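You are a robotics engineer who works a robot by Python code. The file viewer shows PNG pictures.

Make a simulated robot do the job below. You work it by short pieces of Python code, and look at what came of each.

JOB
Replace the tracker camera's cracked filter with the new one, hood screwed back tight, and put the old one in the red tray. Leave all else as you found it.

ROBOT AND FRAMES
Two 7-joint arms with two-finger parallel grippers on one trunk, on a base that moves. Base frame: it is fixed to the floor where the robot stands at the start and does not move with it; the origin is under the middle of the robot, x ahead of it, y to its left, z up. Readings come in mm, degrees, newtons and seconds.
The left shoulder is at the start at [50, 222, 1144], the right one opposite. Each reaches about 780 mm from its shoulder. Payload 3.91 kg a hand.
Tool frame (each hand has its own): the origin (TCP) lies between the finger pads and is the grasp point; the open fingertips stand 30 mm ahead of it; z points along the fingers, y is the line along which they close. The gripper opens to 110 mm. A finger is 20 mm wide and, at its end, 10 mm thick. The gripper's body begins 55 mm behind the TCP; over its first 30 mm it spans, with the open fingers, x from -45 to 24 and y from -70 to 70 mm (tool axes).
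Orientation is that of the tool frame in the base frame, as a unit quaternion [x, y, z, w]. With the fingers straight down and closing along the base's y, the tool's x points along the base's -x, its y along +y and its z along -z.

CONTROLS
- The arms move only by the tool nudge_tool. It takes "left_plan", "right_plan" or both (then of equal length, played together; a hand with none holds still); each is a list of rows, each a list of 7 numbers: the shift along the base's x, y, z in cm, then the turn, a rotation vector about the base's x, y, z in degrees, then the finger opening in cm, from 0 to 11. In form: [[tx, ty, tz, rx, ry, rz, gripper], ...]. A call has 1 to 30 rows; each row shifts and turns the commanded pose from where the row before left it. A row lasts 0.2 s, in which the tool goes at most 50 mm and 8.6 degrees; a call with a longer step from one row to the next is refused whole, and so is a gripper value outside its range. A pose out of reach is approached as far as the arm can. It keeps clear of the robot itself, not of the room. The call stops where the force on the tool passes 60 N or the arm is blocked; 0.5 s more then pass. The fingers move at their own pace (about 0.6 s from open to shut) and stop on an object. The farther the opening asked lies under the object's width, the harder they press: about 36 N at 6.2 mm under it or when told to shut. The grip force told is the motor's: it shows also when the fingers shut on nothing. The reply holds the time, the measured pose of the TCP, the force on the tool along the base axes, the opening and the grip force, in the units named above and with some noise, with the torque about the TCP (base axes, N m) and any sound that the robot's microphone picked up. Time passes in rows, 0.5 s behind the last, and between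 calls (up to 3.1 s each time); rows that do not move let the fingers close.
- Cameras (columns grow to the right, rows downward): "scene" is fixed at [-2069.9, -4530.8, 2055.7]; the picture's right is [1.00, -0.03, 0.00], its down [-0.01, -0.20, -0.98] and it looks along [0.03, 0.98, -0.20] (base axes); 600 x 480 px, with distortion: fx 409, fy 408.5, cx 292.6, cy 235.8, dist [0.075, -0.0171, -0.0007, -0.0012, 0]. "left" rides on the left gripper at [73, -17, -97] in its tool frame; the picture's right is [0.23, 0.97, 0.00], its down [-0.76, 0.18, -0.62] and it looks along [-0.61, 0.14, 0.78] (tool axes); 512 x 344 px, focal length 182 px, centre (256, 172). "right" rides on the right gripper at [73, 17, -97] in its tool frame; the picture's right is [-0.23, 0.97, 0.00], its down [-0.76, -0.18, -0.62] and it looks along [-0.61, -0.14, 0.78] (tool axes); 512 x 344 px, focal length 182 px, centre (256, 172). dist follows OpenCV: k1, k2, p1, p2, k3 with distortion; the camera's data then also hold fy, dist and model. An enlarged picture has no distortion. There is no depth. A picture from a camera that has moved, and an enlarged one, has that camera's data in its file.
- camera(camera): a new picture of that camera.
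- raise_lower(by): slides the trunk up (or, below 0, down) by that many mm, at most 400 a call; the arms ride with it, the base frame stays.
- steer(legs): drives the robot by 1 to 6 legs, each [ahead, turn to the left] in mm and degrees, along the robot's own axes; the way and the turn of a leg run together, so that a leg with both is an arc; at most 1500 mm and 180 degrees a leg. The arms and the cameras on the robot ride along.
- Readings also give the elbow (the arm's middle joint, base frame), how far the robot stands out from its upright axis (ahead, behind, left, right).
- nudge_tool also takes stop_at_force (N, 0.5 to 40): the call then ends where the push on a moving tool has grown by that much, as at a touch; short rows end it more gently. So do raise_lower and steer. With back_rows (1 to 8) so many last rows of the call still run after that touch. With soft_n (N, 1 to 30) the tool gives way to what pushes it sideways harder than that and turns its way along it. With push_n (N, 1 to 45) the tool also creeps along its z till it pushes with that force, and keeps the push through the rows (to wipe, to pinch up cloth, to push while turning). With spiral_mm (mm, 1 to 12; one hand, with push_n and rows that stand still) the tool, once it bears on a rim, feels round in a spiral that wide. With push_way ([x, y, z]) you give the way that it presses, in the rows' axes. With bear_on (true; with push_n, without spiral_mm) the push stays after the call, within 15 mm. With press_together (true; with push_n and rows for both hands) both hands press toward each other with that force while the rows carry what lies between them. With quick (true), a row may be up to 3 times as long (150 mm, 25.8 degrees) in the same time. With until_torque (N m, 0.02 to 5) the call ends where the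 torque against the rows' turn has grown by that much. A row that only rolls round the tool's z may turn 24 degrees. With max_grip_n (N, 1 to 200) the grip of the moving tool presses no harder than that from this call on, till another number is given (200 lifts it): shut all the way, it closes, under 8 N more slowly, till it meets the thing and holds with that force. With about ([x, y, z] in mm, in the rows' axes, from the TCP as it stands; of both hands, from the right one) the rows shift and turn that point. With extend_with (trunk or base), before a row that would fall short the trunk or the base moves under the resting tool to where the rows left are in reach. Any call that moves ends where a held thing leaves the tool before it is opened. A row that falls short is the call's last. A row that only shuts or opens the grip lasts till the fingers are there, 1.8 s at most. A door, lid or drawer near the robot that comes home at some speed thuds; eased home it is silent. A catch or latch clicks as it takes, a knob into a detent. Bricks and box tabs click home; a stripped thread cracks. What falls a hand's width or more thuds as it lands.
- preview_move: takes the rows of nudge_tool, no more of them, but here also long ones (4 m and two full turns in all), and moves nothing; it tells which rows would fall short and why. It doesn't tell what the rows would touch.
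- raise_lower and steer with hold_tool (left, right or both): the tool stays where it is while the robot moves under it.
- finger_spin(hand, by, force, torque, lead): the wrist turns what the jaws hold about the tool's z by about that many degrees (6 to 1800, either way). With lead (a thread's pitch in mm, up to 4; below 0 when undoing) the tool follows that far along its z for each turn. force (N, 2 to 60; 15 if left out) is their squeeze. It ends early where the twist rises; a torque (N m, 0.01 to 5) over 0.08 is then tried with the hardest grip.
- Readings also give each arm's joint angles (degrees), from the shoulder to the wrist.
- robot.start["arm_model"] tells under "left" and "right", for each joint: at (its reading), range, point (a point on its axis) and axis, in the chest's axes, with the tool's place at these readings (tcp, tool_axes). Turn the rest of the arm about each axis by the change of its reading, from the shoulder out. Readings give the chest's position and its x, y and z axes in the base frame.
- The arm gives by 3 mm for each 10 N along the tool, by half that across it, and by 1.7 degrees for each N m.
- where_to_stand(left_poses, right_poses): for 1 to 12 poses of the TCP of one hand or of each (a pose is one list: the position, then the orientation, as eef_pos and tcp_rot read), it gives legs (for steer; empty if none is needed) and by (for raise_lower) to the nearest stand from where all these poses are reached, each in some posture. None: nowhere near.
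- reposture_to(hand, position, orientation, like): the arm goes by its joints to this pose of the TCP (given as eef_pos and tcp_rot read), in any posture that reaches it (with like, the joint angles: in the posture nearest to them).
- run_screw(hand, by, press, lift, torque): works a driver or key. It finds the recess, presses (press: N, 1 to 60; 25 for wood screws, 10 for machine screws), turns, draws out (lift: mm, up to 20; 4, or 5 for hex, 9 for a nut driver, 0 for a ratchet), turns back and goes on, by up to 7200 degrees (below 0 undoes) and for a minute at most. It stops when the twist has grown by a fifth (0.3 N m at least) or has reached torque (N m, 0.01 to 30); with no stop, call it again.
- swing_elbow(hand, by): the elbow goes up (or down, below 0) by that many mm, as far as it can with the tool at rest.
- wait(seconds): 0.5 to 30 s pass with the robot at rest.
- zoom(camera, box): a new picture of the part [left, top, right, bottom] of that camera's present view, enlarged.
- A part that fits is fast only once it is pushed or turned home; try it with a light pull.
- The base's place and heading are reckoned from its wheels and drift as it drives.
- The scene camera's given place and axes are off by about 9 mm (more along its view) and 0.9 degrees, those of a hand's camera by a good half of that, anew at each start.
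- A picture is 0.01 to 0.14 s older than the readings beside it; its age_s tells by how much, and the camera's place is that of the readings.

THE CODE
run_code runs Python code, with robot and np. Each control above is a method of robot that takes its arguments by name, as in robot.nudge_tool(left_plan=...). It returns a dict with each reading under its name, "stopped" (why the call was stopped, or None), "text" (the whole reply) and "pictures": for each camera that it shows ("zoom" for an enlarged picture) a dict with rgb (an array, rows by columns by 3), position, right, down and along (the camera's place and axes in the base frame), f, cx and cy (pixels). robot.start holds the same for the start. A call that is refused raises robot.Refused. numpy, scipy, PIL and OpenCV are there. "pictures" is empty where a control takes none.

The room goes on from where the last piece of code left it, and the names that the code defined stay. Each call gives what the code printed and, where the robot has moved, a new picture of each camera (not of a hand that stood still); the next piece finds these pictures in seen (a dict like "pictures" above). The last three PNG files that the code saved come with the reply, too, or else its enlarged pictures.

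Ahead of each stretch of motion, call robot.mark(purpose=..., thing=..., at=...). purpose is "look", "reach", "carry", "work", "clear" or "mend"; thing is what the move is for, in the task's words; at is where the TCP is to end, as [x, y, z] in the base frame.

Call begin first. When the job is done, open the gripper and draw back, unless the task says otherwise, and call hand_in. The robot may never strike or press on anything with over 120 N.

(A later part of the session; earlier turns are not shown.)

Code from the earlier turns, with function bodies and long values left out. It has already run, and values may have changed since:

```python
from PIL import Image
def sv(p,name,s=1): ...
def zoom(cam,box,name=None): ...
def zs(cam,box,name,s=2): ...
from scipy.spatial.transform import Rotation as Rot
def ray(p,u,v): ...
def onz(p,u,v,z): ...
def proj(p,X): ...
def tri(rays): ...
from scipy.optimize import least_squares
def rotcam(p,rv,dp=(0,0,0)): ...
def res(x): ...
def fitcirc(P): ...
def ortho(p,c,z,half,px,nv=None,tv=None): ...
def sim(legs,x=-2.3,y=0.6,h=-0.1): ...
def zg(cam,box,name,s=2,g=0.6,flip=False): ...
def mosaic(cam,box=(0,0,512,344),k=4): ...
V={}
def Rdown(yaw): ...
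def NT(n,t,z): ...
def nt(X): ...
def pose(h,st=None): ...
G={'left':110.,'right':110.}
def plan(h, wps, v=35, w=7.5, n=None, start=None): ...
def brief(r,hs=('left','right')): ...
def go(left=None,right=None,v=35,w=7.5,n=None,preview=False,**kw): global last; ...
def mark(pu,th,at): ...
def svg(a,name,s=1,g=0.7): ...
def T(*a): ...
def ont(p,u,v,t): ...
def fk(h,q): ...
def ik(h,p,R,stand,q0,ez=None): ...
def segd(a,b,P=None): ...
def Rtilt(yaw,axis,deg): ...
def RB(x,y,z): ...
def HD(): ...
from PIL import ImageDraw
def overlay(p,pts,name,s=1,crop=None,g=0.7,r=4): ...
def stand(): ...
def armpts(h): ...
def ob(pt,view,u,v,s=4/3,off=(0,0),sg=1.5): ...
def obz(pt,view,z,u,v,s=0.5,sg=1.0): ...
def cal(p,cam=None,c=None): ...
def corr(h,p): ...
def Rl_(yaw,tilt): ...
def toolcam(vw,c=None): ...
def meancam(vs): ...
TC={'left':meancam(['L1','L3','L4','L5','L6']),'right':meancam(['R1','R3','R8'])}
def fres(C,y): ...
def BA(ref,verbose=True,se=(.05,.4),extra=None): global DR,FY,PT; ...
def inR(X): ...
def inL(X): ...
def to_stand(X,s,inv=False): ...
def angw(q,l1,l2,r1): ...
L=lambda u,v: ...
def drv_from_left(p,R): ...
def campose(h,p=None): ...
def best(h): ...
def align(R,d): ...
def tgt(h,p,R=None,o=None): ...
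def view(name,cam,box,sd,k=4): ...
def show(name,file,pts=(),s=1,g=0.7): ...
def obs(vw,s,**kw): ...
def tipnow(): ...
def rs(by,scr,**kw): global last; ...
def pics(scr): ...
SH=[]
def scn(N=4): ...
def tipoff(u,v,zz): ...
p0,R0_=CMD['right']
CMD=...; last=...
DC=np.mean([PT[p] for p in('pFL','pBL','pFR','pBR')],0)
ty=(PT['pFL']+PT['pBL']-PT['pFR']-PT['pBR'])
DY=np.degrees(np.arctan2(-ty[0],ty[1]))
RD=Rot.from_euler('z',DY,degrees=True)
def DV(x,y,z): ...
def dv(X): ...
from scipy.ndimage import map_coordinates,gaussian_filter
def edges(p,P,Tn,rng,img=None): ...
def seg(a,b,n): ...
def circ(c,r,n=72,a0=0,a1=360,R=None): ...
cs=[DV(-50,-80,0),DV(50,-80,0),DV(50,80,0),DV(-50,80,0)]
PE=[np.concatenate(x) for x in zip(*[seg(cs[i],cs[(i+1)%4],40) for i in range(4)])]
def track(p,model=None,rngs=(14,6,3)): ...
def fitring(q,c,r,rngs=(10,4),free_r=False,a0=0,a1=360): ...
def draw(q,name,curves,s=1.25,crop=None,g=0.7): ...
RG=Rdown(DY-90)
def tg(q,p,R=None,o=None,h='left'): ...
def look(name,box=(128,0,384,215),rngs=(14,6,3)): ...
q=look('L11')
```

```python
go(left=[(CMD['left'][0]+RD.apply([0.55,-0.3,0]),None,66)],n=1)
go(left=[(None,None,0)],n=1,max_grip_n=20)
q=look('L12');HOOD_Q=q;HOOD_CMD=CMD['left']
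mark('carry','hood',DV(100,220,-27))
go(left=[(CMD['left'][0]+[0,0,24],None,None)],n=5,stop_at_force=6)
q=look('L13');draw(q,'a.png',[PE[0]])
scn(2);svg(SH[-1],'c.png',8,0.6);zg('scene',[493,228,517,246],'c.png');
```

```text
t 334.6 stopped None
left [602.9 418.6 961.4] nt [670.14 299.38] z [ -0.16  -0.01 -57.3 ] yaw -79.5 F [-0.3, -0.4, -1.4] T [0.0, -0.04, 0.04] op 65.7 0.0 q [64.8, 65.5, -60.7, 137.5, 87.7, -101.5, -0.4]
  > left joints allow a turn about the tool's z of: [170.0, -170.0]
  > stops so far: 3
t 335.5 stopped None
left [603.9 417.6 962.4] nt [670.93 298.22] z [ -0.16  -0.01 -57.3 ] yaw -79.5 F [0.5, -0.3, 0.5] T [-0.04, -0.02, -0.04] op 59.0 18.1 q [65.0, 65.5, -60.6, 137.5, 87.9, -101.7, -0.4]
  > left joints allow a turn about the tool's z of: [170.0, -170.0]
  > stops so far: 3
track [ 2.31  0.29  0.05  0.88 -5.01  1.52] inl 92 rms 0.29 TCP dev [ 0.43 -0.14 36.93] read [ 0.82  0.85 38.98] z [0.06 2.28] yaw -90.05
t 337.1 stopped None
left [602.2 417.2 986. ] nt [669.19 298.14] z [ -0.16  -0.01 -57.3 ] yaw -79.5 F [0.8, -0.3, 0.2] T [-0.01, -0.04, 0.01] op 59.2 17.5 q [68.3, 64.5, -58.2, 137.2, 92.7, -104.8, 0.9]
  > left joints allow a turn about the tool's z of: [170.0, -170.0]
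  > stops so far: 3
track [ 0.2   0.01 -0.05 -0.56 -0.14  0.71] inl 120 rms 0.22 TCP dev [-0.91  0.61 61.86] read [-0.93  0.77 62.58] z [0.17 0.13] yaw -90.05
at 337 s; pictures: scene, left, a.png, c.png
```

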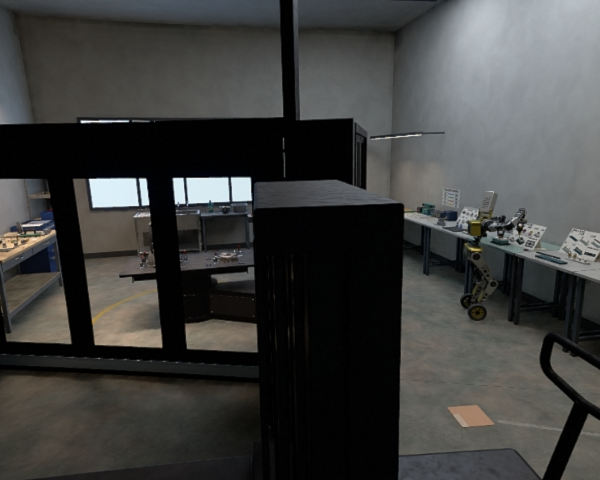

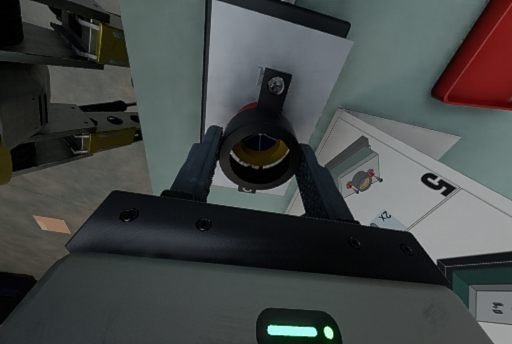

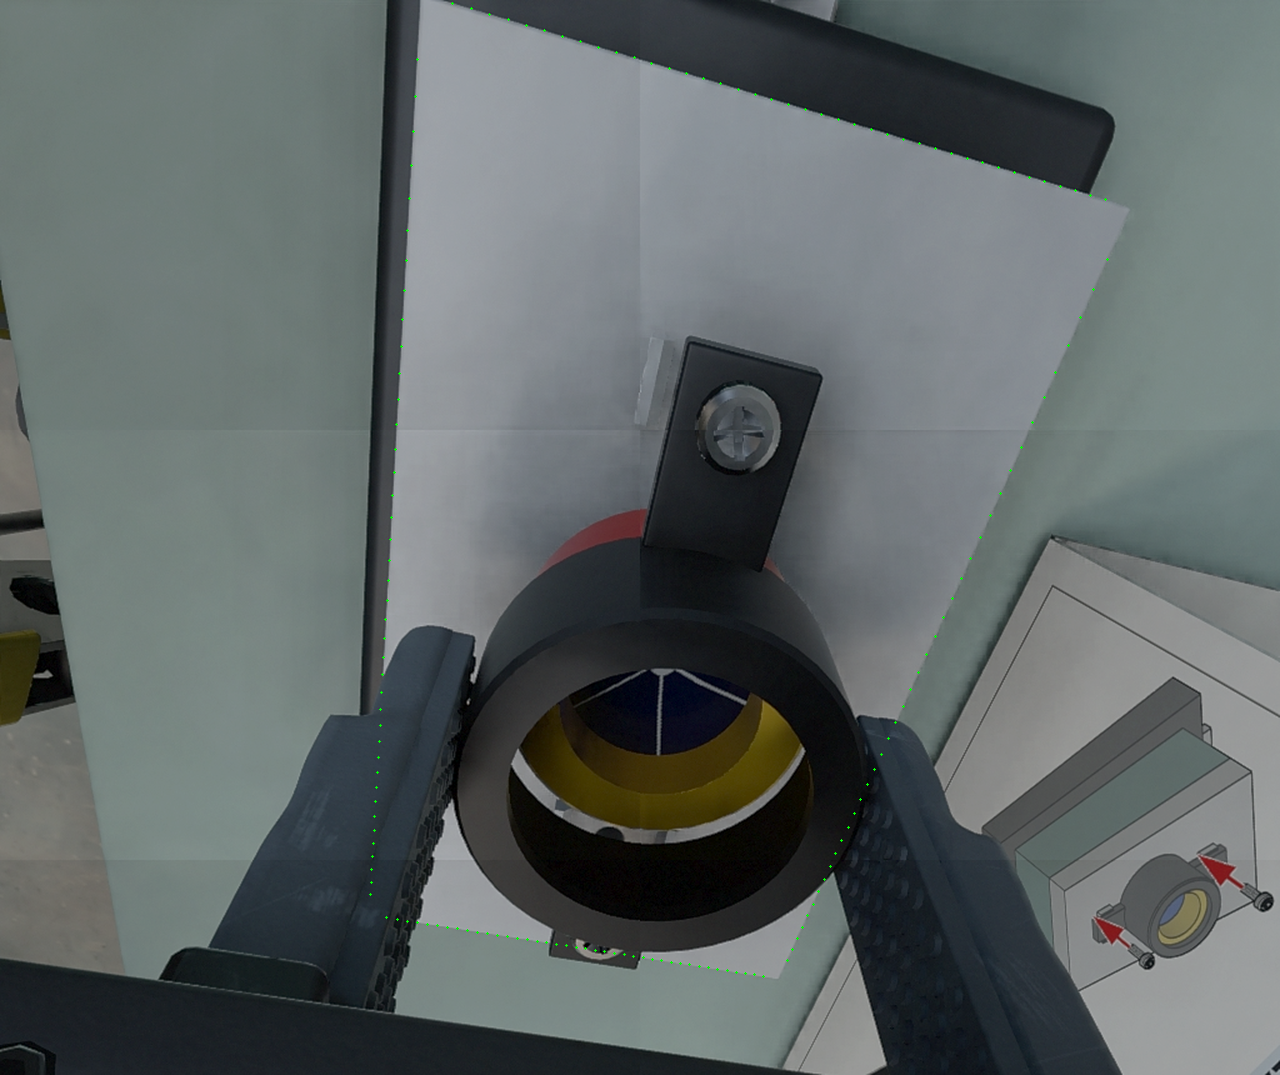

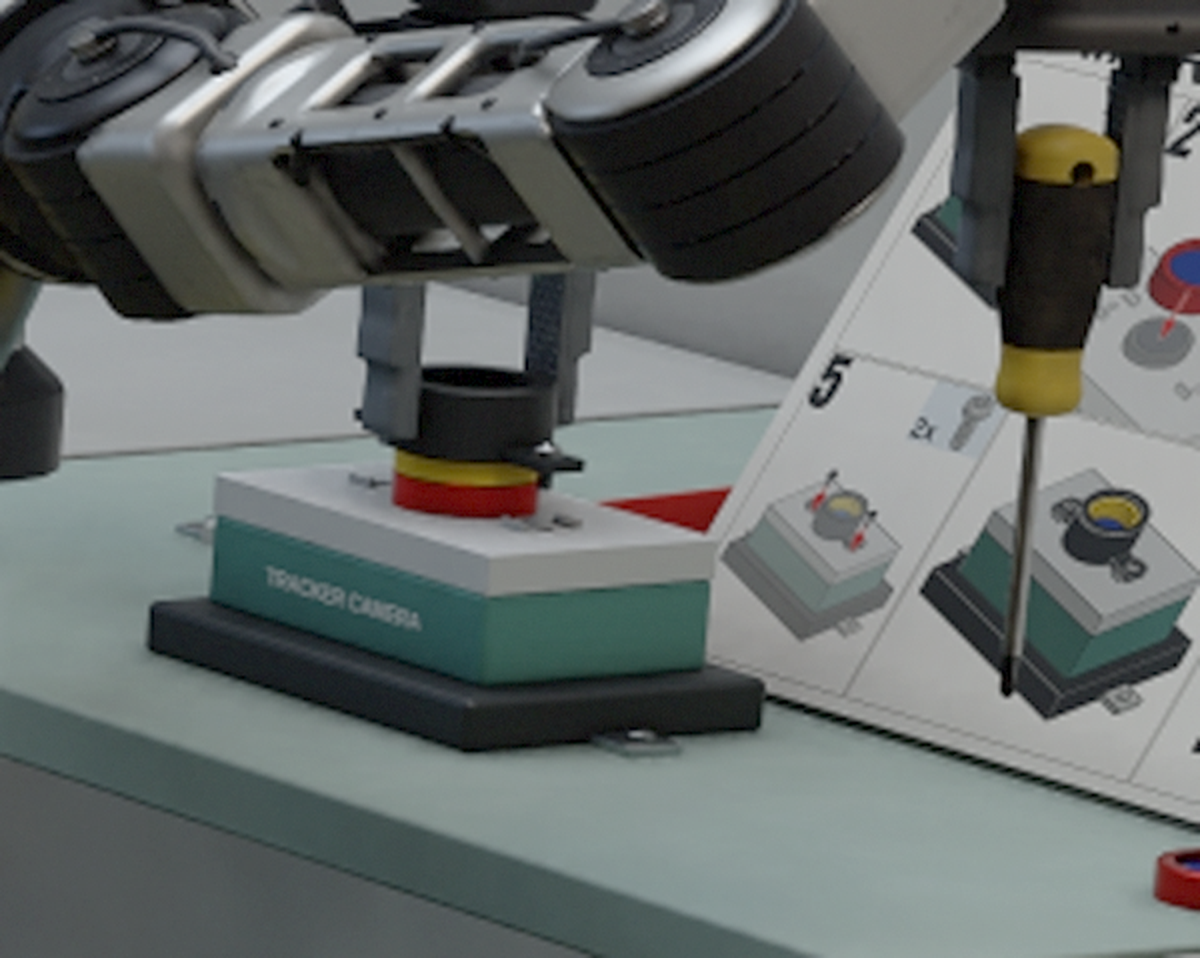

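```python
def track(p,model=None,rngs=(14,6,3),x0=None):
    P,Tn=model or PE;q0=cal(p);q0=rotcam(q0,np.radians(0.2)*RD.apply([1,0,0]));x=np.zeros(6) if x0 is None else np.array(x0,float);cm=lambda x:rotcam(q0,np.radians(x[:3]),x[3:])
    for rng in rngs:
        e,N,ok=edges(cm(x),P,Tn,rng);s=rng/5
        raw=lambda x:((proj(cm(x),P[ok])-e[ok])*N[ok]).sum(1)
        def f(x): r=raw(x);return np.r_[np.sign(r)*s*np.sqrt(np.log1p((r/s)**2)),x/[.03,.03,.05,2,2,2]]
        x=least_squares(f,x).x
    q=cm(x);T=cal(TC[p['cam']]);r=raw(x)
    R=Rot.from_matrix(np.stack([q['right'],q['down'],q['along']],1)@np.stack([T['right'],T['down'],T['along']],1).T);tp=q['position']-R.apply(T['position'])
    inl=abs(r)<1;M=(RD.inv()*R).as_matrix()
    print('track',x,'inl',inl.sum(),'rms',r[inl].std().round(2),'TCP dev',dv(tp),'read',dv(pose(p['cam'],p['st'])[0]),'z',M[:2,2]*57.3,'yaw',np.degrees(np.arctan2(-M[1,0],-M[0,0])).round(2))
    q['tcp']=(tp,R);return q
HOOD_Q=track(V['L12']);q=track(V['L13'])
RH=Rdown(DY-45)
mark('carry','hood',DV(100,219.7,-27))
go(left=[tg(q,DV(0,0,82),RG),tg(q,DV(8,30,92),Rdown(DY-85)),tg(q,DV(85,190,60),RH),tg(q,DV(100,219.7,10),RH),tg(q,DV(100,219.7,-14),RH)],v=28)
view('L14','left',(128,0,384,215),4);q=cal(V['L14'])
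bl=[DV(85,179.7,-65.5),DV(115,179.7,-65.5),DV(115,259.7,-65.5),DV(85,259.7,-65.5)]
BE=[np.concatenate(x) for x in zip(*[seg(bl[i],bl[(i+1)%4],30) for i in range(4)])]
draw(q,'a.png',[BE[0]]);print(dv(best('left')[0]))
```

```text
track [-0.   -0.    0.04  0.33  0.11  0.79] inl 129 rms 0.27 TCP dev [ 0.58  1.35 38.74] read [ 0.82  0.85 38.98] z [-0.08  0.15] yaw -90.07
track [ 0.    0.   -0.04 -0.48 -0.15  0.72] inl 118 rms 0.21 TCP dev [-0.86  0.6  61.85] read [-0.93  0.77 62.58] z [0.15 0.13] yaw -90.04
t 340.2 stopped None
left [663.8 649.3 907.9] nt [772.81 514.76] z [  0.3   -0.57 -57.3 ] yaw -34.7 F [0.1, 0.3, -0.4] T [0.03, -0.02, 0.03] op 59.2 17.4 q [52.9, 97.2, -65.3, 110.7, 90.2, -76.5, -10.3]
  > left joints allow a turn about the tool's z of: [160.0, -180.0]
  > stops so far: 3
[102.2  218.16 -14.78]
at 340 s; pictures: scene, left, a.png
```

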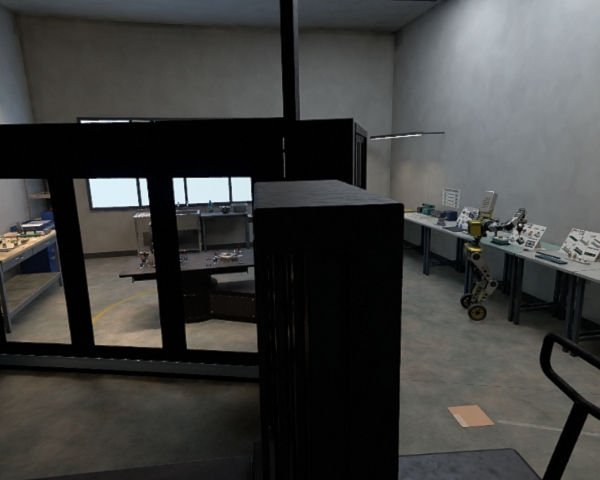

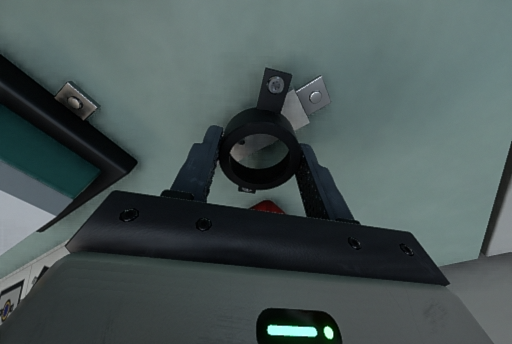

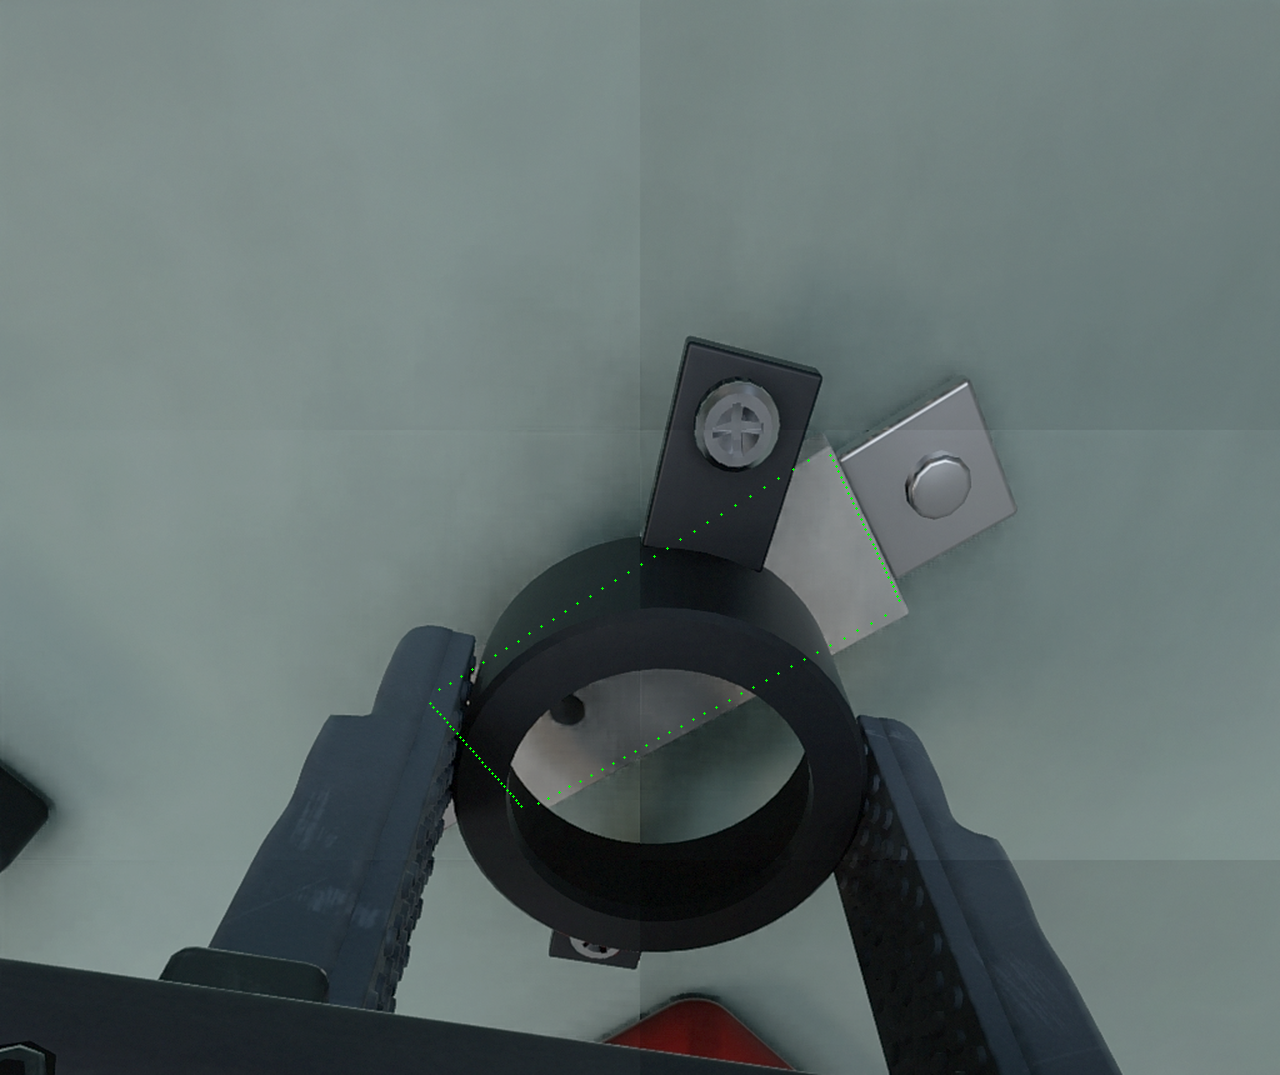

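```python
def rows(h,deltas,**kw):
    global last
    R=[[float(a)/10 for a in d]+[0,0,0,G[h]/10] for d in deltas]
    last=robot.nudge_tool(**{h+'_plan':R},**kw);brief(last,[h])
    CMD[h]=(CMD[h][0]+np.sum(deltas,0),CMD[h][1]) if not last['stopped'] else (pose(h)[0],CMD[h][1])
    print('dev',dv(best(h)[0]))
def touch(fast,slow,xy=(0,0),F=3,step=1.0,h='left'):
    n=max(1,int(np.ceil(fast/5)));d=[RD.apply([xy[0]/n,xy[1]/n,-fast/n])]*n+[np.array([0,0,-step])]*int(round(slow/step))
    rows(h,d,stop_at_force=F)
touch(9,6,(-1.3,1.2))
```

```text
t 341.9 stopped None
left [661.8 650.  896. ] nt [770.98 515.82] z [  0.27  -0.68 -57.3 ] yaw -34.7 F [0.6, 0.7, 0.0] T [-0.03, 0.0, 0.0] op 59.2 17.1 q [51.7, 97.1, -66.6, 110.4, 89.4, -74.1, -10.4]
  > left joints allow a turn about the tool's z of: [160.0, -180.0]
  > stops so far: 3
dev [100.34 218.76 -27.86]
at 342 s; pictures: scene, left
```

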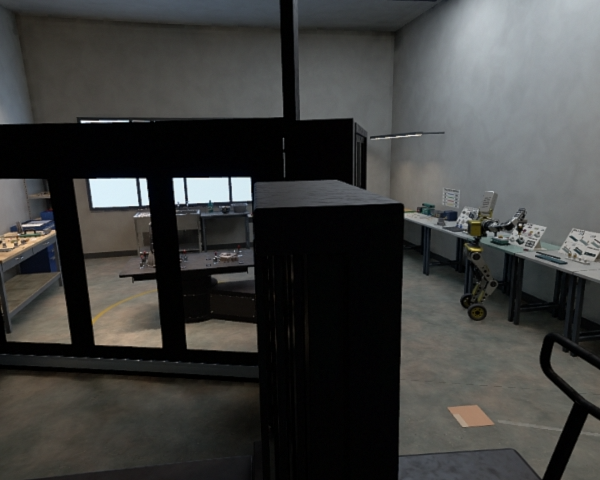

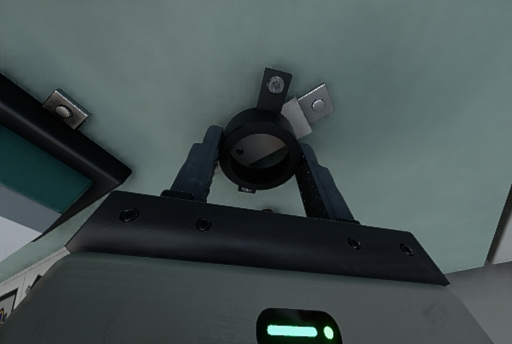

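```python
rows('left',[np.array([0,0,-0.8])]*5,stop_at_force=2.5)
view('L15','left',(128,0,384,215),4);q=cal(V['L15']);draw(q,'a.png',[BE[0]])
```

```text
t 342.8 stopped stopped in row 2 (left hand): the force on the tool changed by as much as was asked; the commanded pose now lies on the row's line, as far along as the tool got
left [661.9 649.9 895.6] nt [771.06 515.71] z [  0.3   -0.57 -57.3 ] yaw -34.7 F [0.6, 0.4, 0.4] T [0.01, 0.02, 0.01] op 59.2 17.3 q [51.6, 97.1, -66.6, 110.4, 89.4, -74.1, -10.4]
  > left joints allow a turn about the tool's z of: [160.0, -180.0]
  > stops so far: 3
  > stopped in row 2 (left hand): the force on the tool changed by as much as was asked; the commanded pose now lies on the row's line, as far along as the tool got
dev [100.39 218.61 -28.23]
at 343 s; pictures: scene, a.png
```

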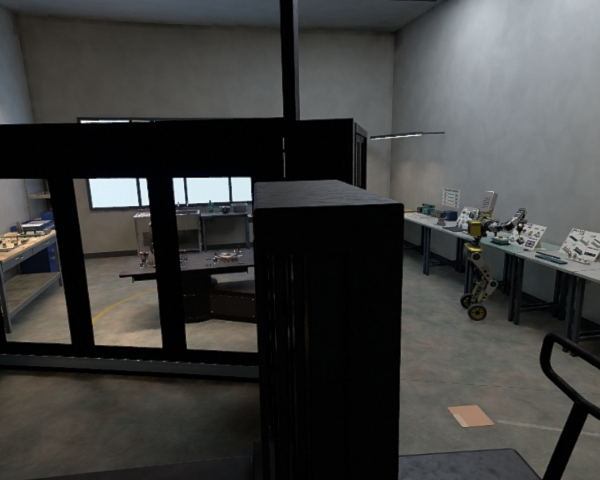

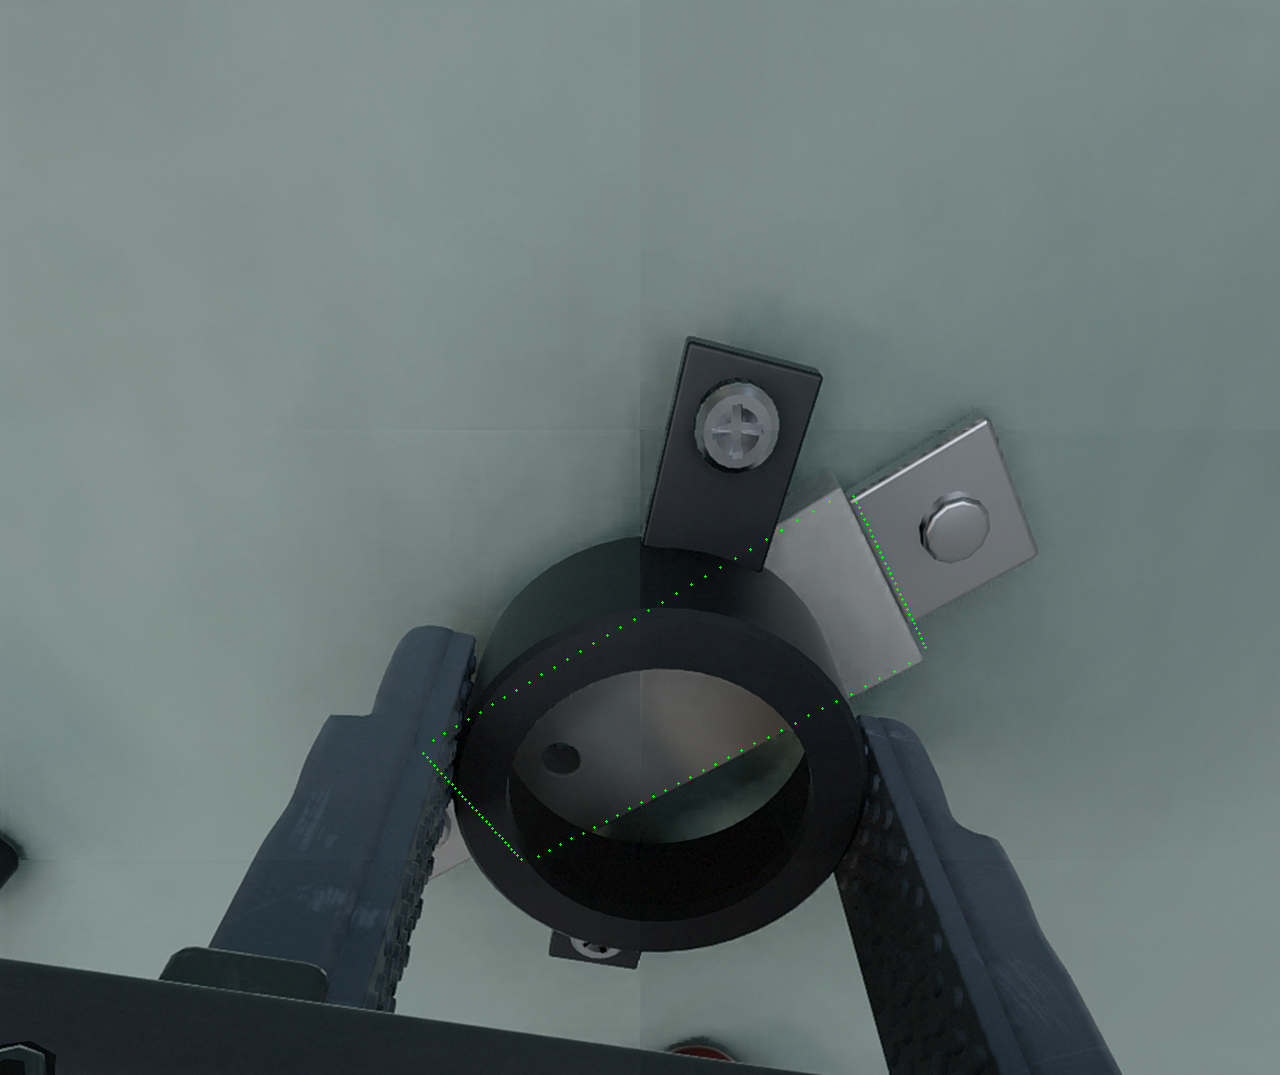

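```python
HOOD_SET=best('left')
mark('clear','hood',DV(100,219,10))
go(left=[(None,None,74)],n=1)
mark('reach','yellow ring',DV(0,0,45))
go(left=[tgt('left',DV(100,219,15),RH),tgt('left',DV(85,190,62),RH),tgt('left',DV(8,25,80),Rdown(DY-87),66),tgt('left',DV(0,0,60),RG,64)],v=35)
q=look('L16')
for zz in(22,24):fitring(q,DV(0,0,zz),24,free_r=True,a0=190,a1=350);fitring(q,DV(0,0,zz),16.5,free_r=True,a0=10,a1=170)
fitring(q,DV(0,0,0),24,free_r=True,a0=20,a1=160)
draw(q,'a.png',[PE[0]]+[circ(DV(0,0,z),24)[0] for z in(0,12,23)])
zg('scene',[493,228,517,246],'c.png');
```

```text
t 343.2 stopped None
left [661.1 651.  896.4] nt [770.47 516.94] z [  0.34  -0.46 -57.3 ] yaw -34.7 F [0.7, -0.4, 0.5] T [-0.01, 0.01, -0.05] op 73.9 0.1 q [51.6, 97.3, -66.6, 110.6, 89.4, -74.0, -10.3]
  > left joints allow a turn about the tool's z of: [160.0, -180.0]
  > stops so far: 3
t 346.0 stopped None
left [603.  417.3 982.2] nt [669.99 298.09] z [ -0.02   0.16 -57.3 ] yaw -79.0 F [0.6, 0.3, -0.6] T [0.0, -0.01, 0.01] op 65.0 0.0 q [64.0, 63.6, -54.5, 137.4, 91.0, -106.4, 1.5]
  > left joints allow a turn about the tool's z of: [170.0, -170.0]
  > stops so far: 3
track [0.   0.   0.12 0.19 1.06 0.14] inl 133 rms 0.28 TCP dev [-0.93  1.3  58.21] read [-0.12  0.72 58.78] z [0.18 0.43] yaw -89.56
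ring [ 0.01 -0.63 22.  ] r 26.0 inl 87
ring [ 0.27 -1.34 22.  ] r 17.11 inl 89
ring [-0.32  0.47 24.  ] r 25.61 inl 87
ring [-0.06 -0.24 24.  ] r 16.85 inl 88
ring [ 0.06 -0.6   0.  ] r 25.99 inl 81
at 346 s; pictures: scene, left, a.png, c.png
```

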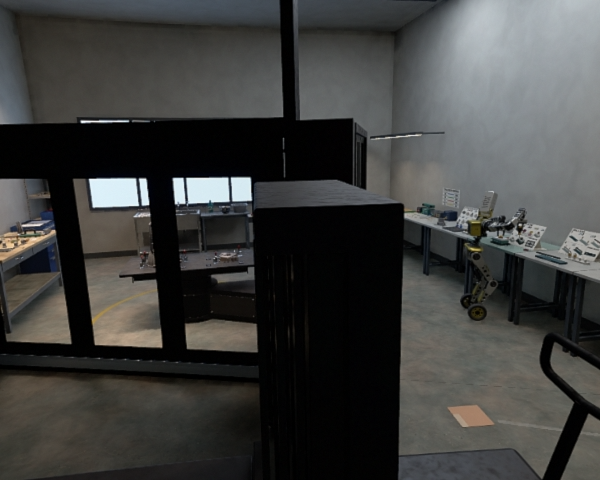

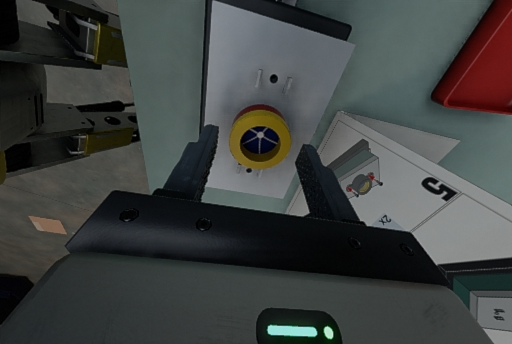

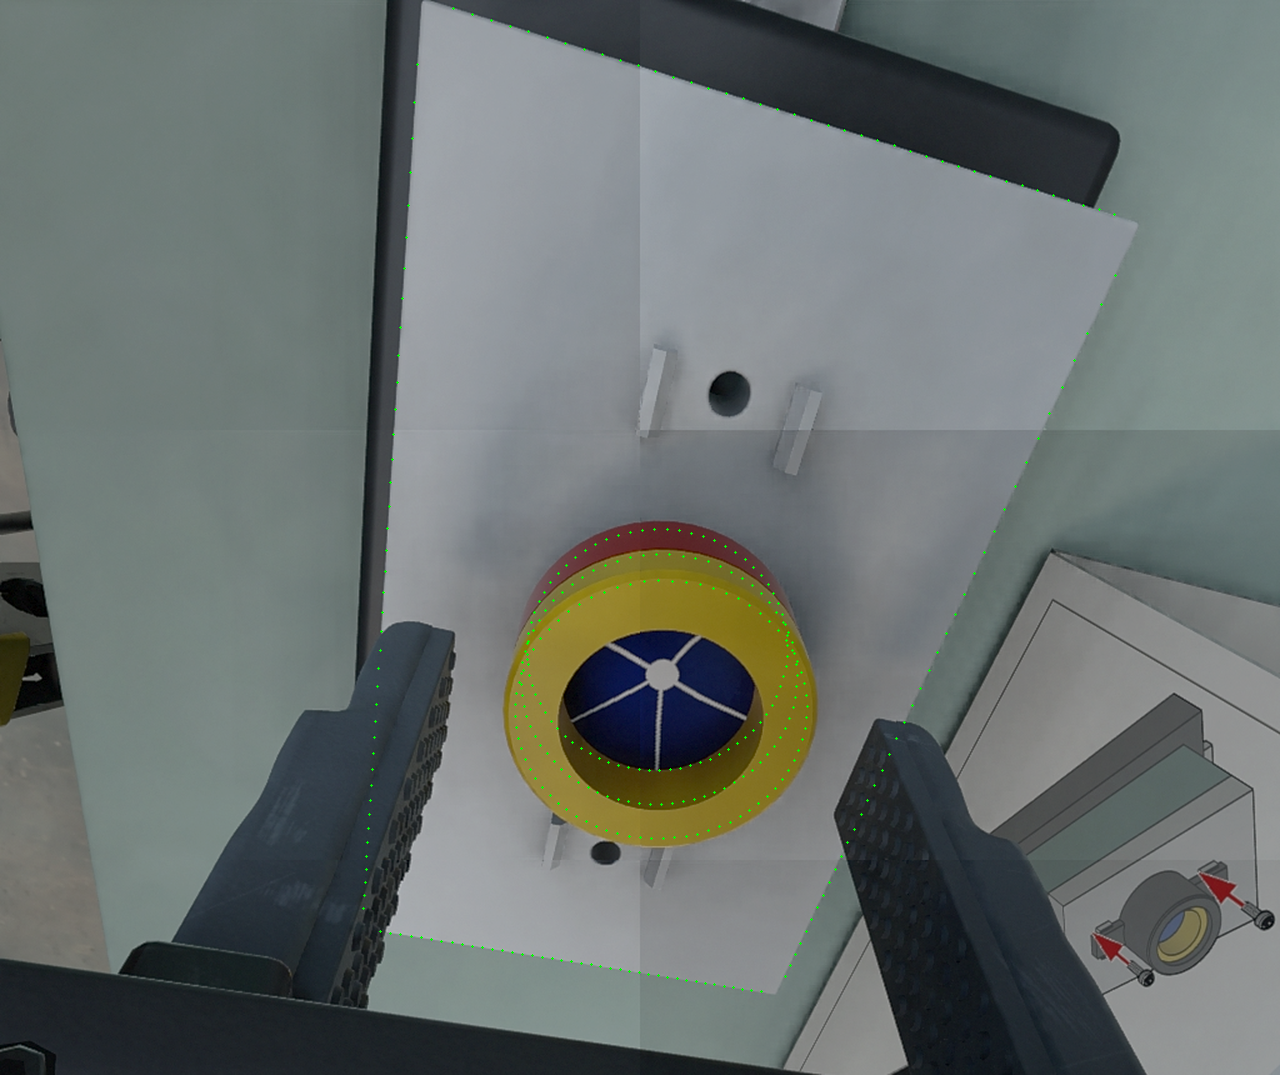

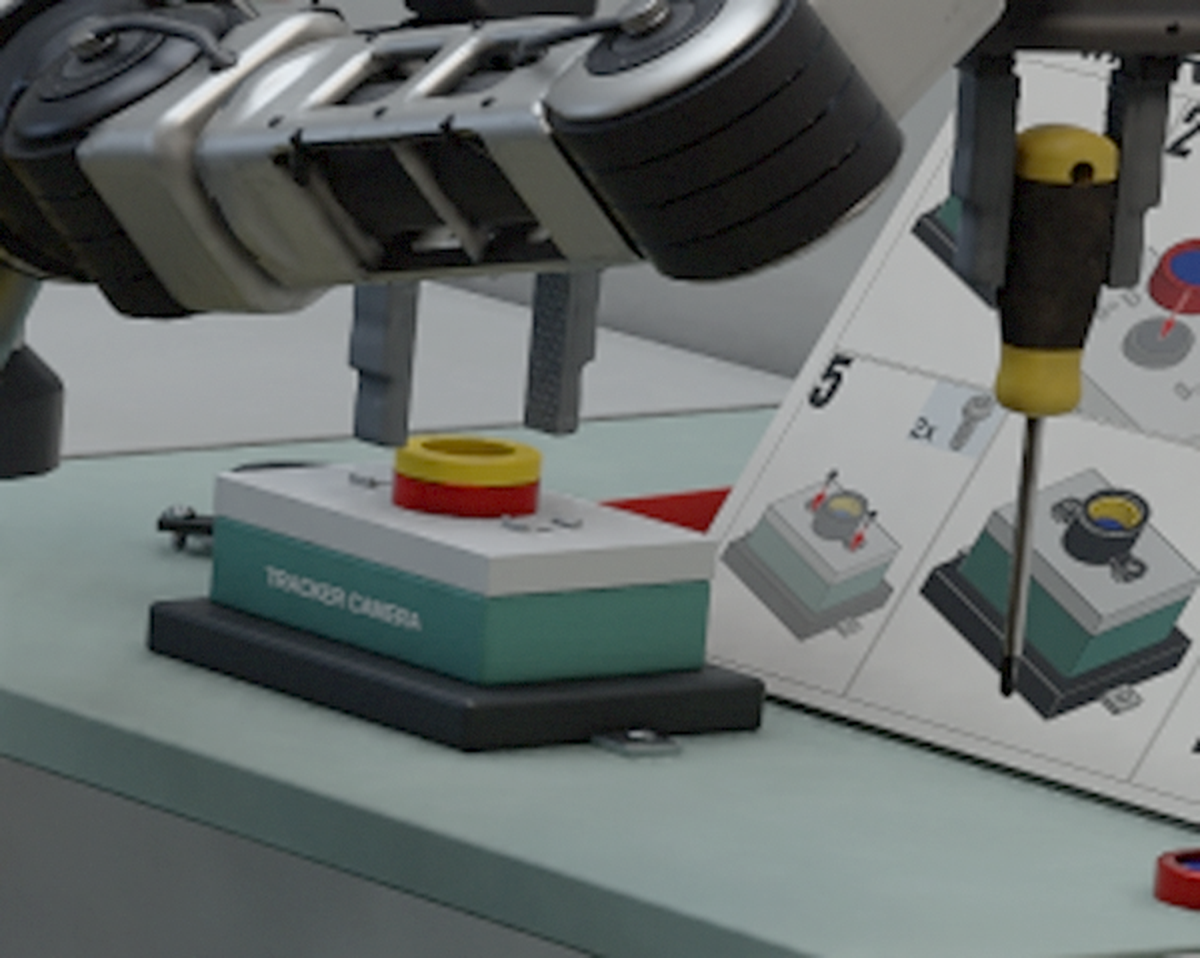

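```python
fitring(q,DV(0,46,0),3.5,(5,3),True);fitring(q,DV(0,-46,0),3.5,(5,3),True)
for zz in(13,14):fitring(q,DV(0,0,zz),26,(5,3),a0=30,a1=150)
go(left=[tg(q,DV(0,-0.3,45.5),RG,60)],n=2)
q=look('L17');draw(q,'a.png',[PE[0]])
```

```text
ring [ 0.1  45.87  0.  ] r 3.23 inl 91
ring [ -0.05 -46.25   0.  ] r 3.23 inl 91
ring [ 0.19 -0.88 13.  ] r 26.01 inl 89
ring [ 0.06 -0.56 14.  ] r 26.0 inl 91
t 346.8 stopped None
left [605.4 416.4 968.2] nt [672.19 296.76] z [ -0.63  -0.22 -57.3 ] yaw -79.4 F [-0.7, 0.1, 0.2] T [0.01, 0.02, -0.01] op 60.3 0.0 q [61.9, 63.8, -55.6, 136.8, 88.6, -104.5, -0.2]
  > left joints allow a turn about the tool's z of: [170.0, -170.0]
  > stops so far: 3
track [ 0.02  0.    0.07 -0.06  0.9   1.19] inl 124 rms 0.34 TCP dev [ 1.8  -0.5  46.07] read [ 2.07 -0.61 44.78] z [-0.45 -0.03] yaw -90.0
at 347 s; pictures: scene, left, a.png
```

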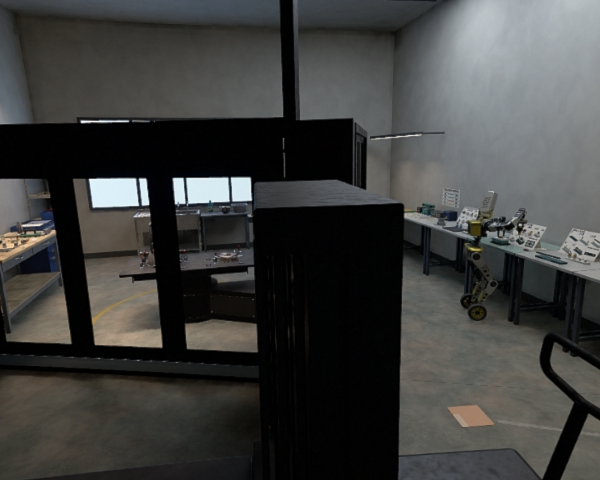

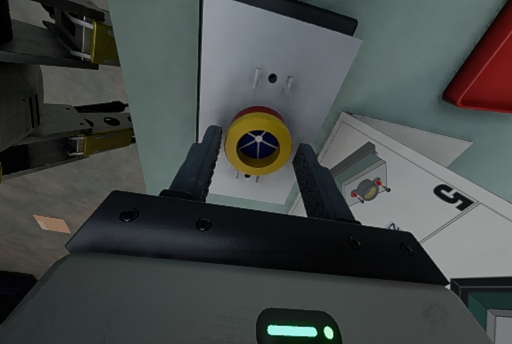

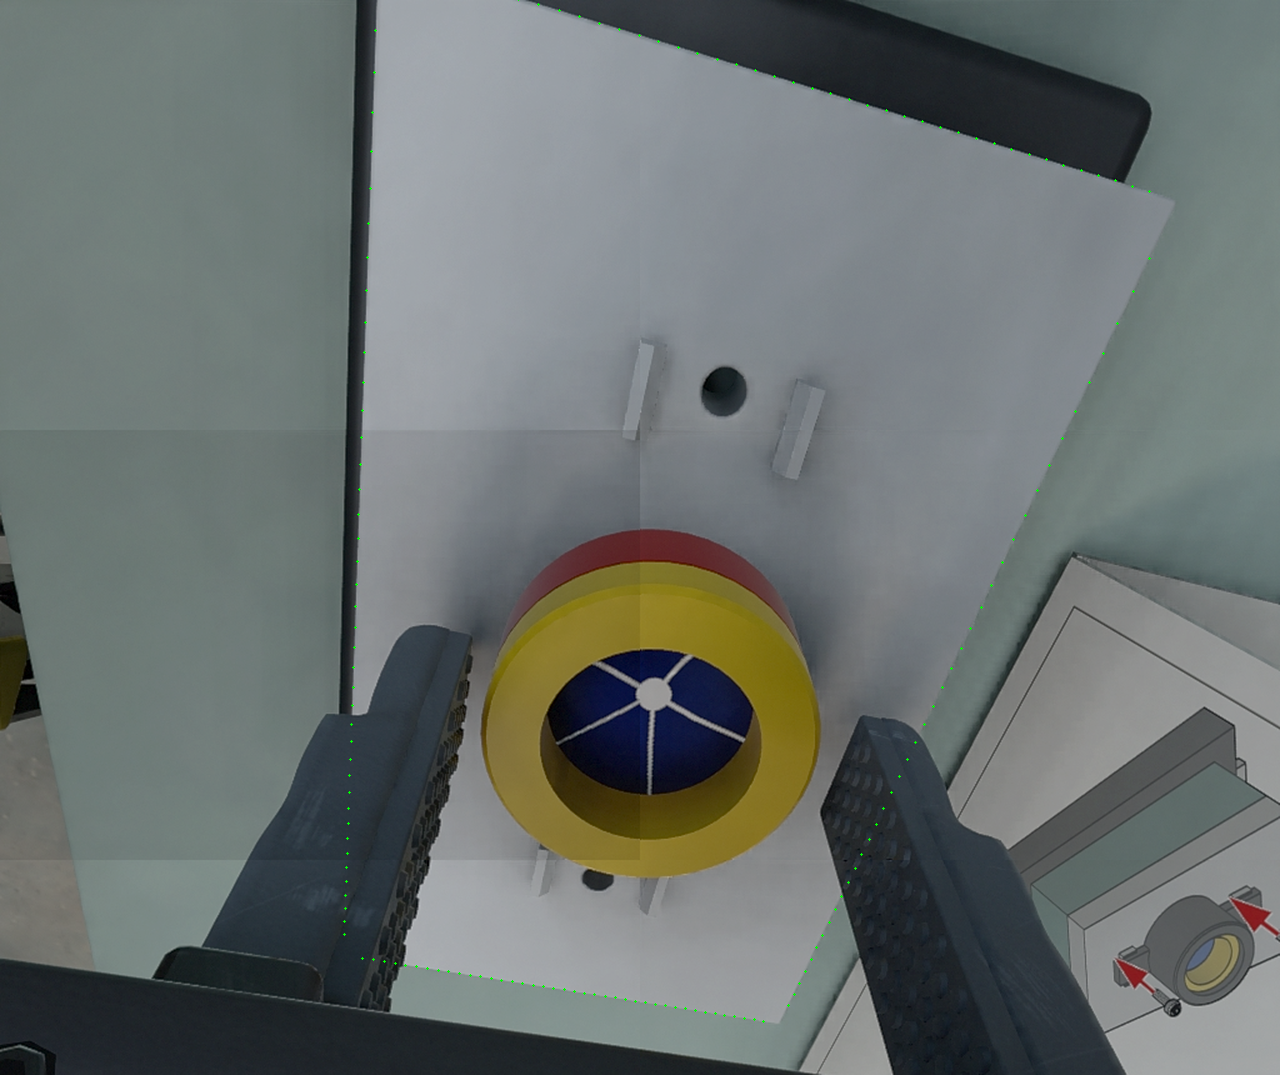

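```python
go(left=[(CMD['left'][0]+RD.apply([-1.7,0,0]),None,None)],n=1)
go(left=[(None,None,0)],n=1,max_grip_n=14)
q=look('L18');RING_Q=q
mark('carry','yellow ring',DV(-30,170,-44))
go(left=[(CMD['left'][0]+[0,0,15],None,None)],n=3,stop_at_force=6)
q=look('L19');draw(q,'a.png',[PE[0]]);zg('scene',[493,228,517,246],'c.png');
```

```text
t 347.3 stopped None
left [604.3 415.7 969.1] nt [670.97 296.27] z [ -0.54  -0.3  -57.3 ] yaw -79.2 F [-0.1, 0.3, 0.5] T [0.0, -0.01, 0.01] op 60.3 0.0 q [62.1, 63.6, -55.6, 137.0, 88.9, -104.7, 0.3]
  > left joints allow a turn about the tool's z of: [170.0, -170.0]
  > stops so far: 3
t 348.1 stopped None
left [604.3 415.7 969.2] nt [670.97 296.27] z [ -0.54  -0.3  -57.3 ] yaw -79.2 F [0.4, 0.2, -0.6] T [-0.02, -0.03, -0.03] op 51.2 11.3 q [62.1, 63.5, -55.6, 137.0, 88.9, -104.7, 0.3]
  > left joints allow a turn about the tool's z of: [170.0, -170.0]
  > stops so far: 3
track [-0.01 -0.    0.05 -0.52 -0.23  0.22] inl 117 rms 0.25 TCP dev [ 0.27 -1.44 46.44] read [ 0.86 -1.09 45.78] z [-0.48  0.08] yaw -89.9
t 349.2 stopped None
left [604.6 415.7 984.2] nt [671.27 296.22] z [ -0.38  -0.28 -57.3 ] yaw -79.2 F [-1.1, 0.0, 0.1] T [0.0, -0.01, 0.0] op 51.2 11.1 q [64.2, 63.2, -54.1, 136.7, 91.7, -106.6, 0.8]
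  > left joints allow a turn about the tool's z of: [170.0, -170.0]
  > stops so far: 3
track [ 0.01 -0.    0.13  1.01 -0.71 -0.18] inl 127 rms 0.31 TCP dev [ 0.8  -0.7  60.31] read [ 1.16 -1.15 60.78] z [-0.42 -0.04] yaw -89.97
at 349 s; pictures: scene, left, a.png, c.png
```

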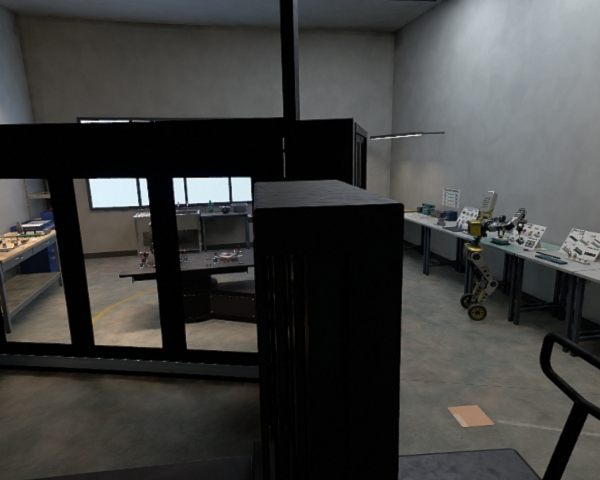

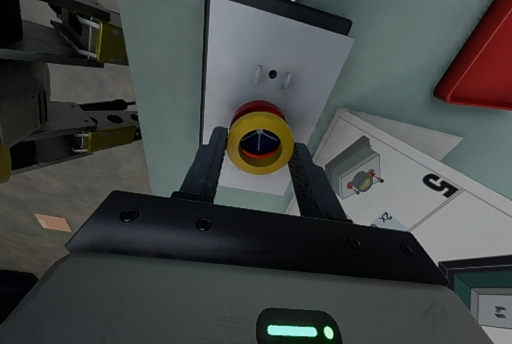

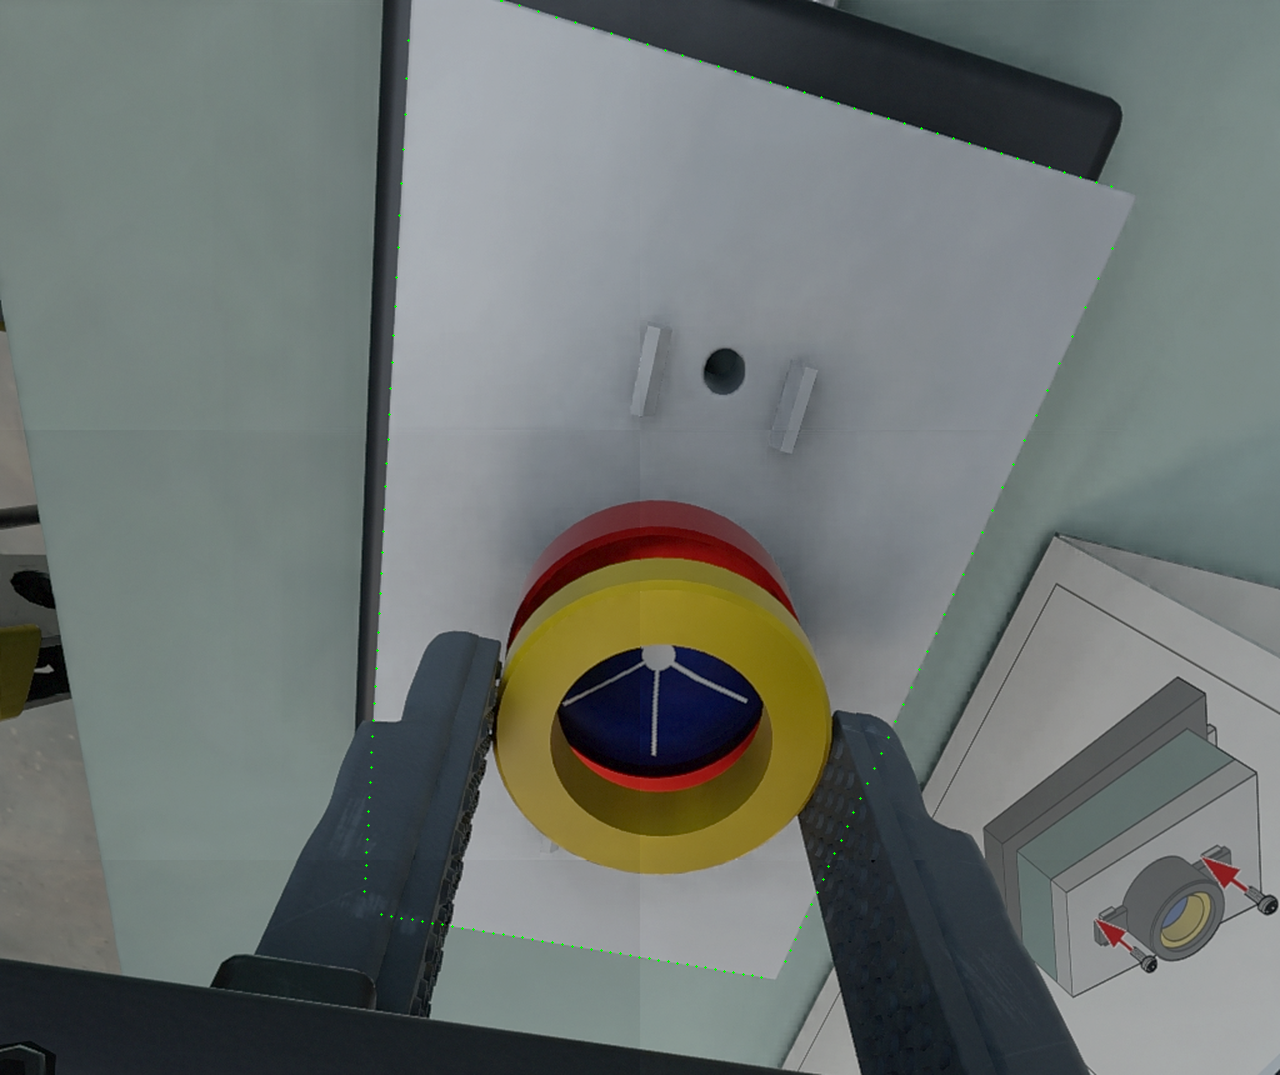

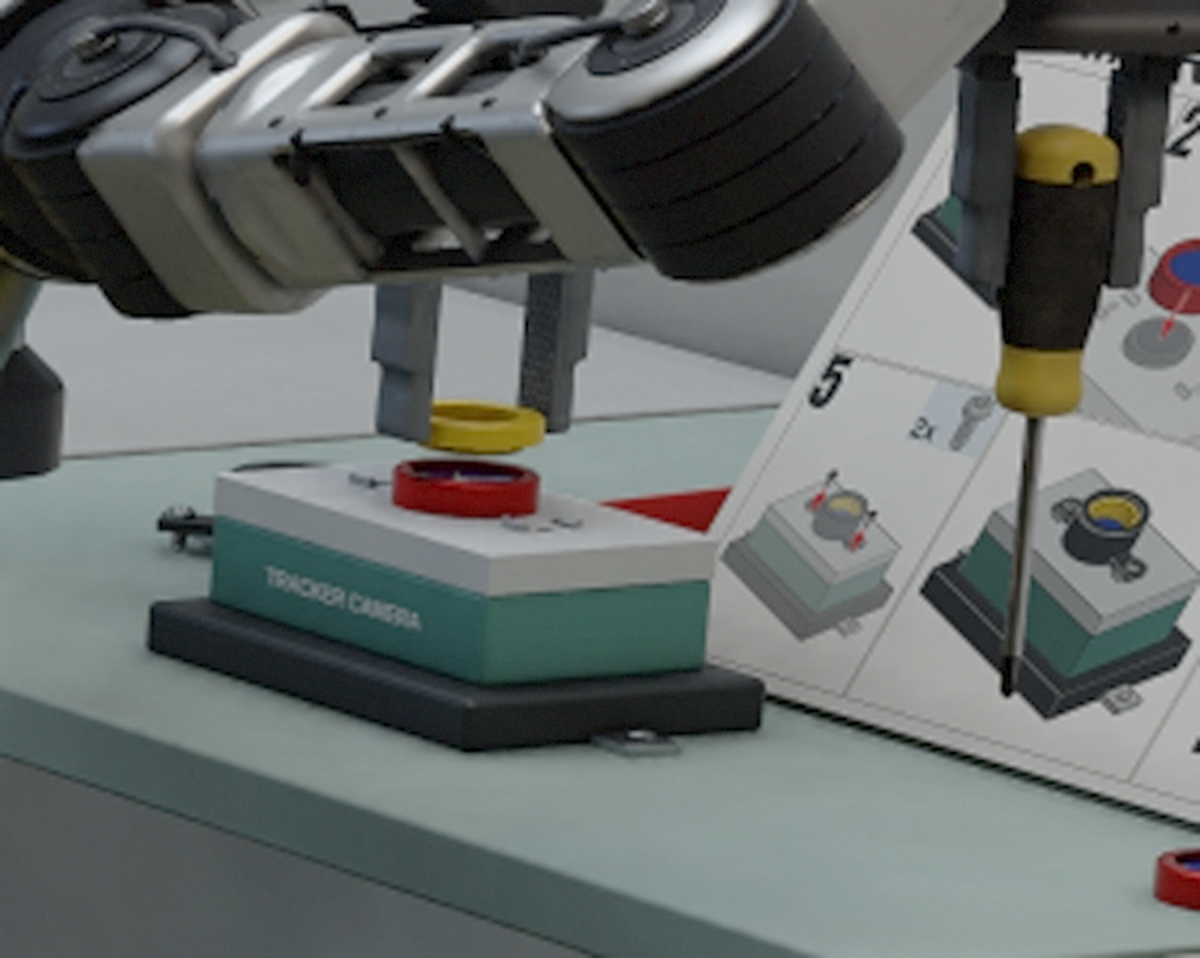

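```python
RRg=Rdown(DY-75)
mark('carry','yellow ring',DV(-5,168,-41))
go(left=[tg(q,DV(0,20,64),RG),tg(q,DV(-4,140,55),RRg),tg(q,DV(-5,168,20),RRg),tg(q,DV(-5,168,-35),RRg)],v=30)
print(dv(best('left')[0]))
rows('left',[np.array([0,0,-1.5])]*8,stop_at_force=2.5)
```

```text
t 351.6 stopped None
left [567.3 581.1 892. ] nt [665.33 465.67] z [ -0.03  -0.26 -57.3 ] yaw -64.4 F [-0.2, -0.4, -0.7] T [-0.01, 0.01, -0.02] op 51.2 11.4 q [49.5, 106.9, -71.6, 136.7, 82.3, -67.7, -21.3]
  > left joints allow a turn about the tool's z of: [150.0, -190.0]
  > stops so far: 3
[ -4.96 167.64 -31.83]
t 353.2 stopped stopped in row 6 (left hand): the force on the tool changed by as much as was asked; the commanded pose now lies on the row's line, as far along as the tool got
left [568.4 579.7 884.3] nt [666.15 464.09] z [ -0.03  -0.25 -57.3 ] yaw -64.5 F [0.1, 0.0, 0.2] T [-0.02, 0.04, 0.04] op 51.2 11.6 q [48.7, 106.2, -72.4, 136.6, 80.8, -66.7, -20.5]
  > left joints allow a turn about the tool's z of: [150.0, -190.0]
  > stops so far: 3
  > stopped in row 6 (left hand): the force on the tool changed by as much as was asked; the commanded pose now lies on the row's line, as far along as the tool got
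dev [ -4.83 166.31 -38.96]
at 353 s; pictures: scene, left
```

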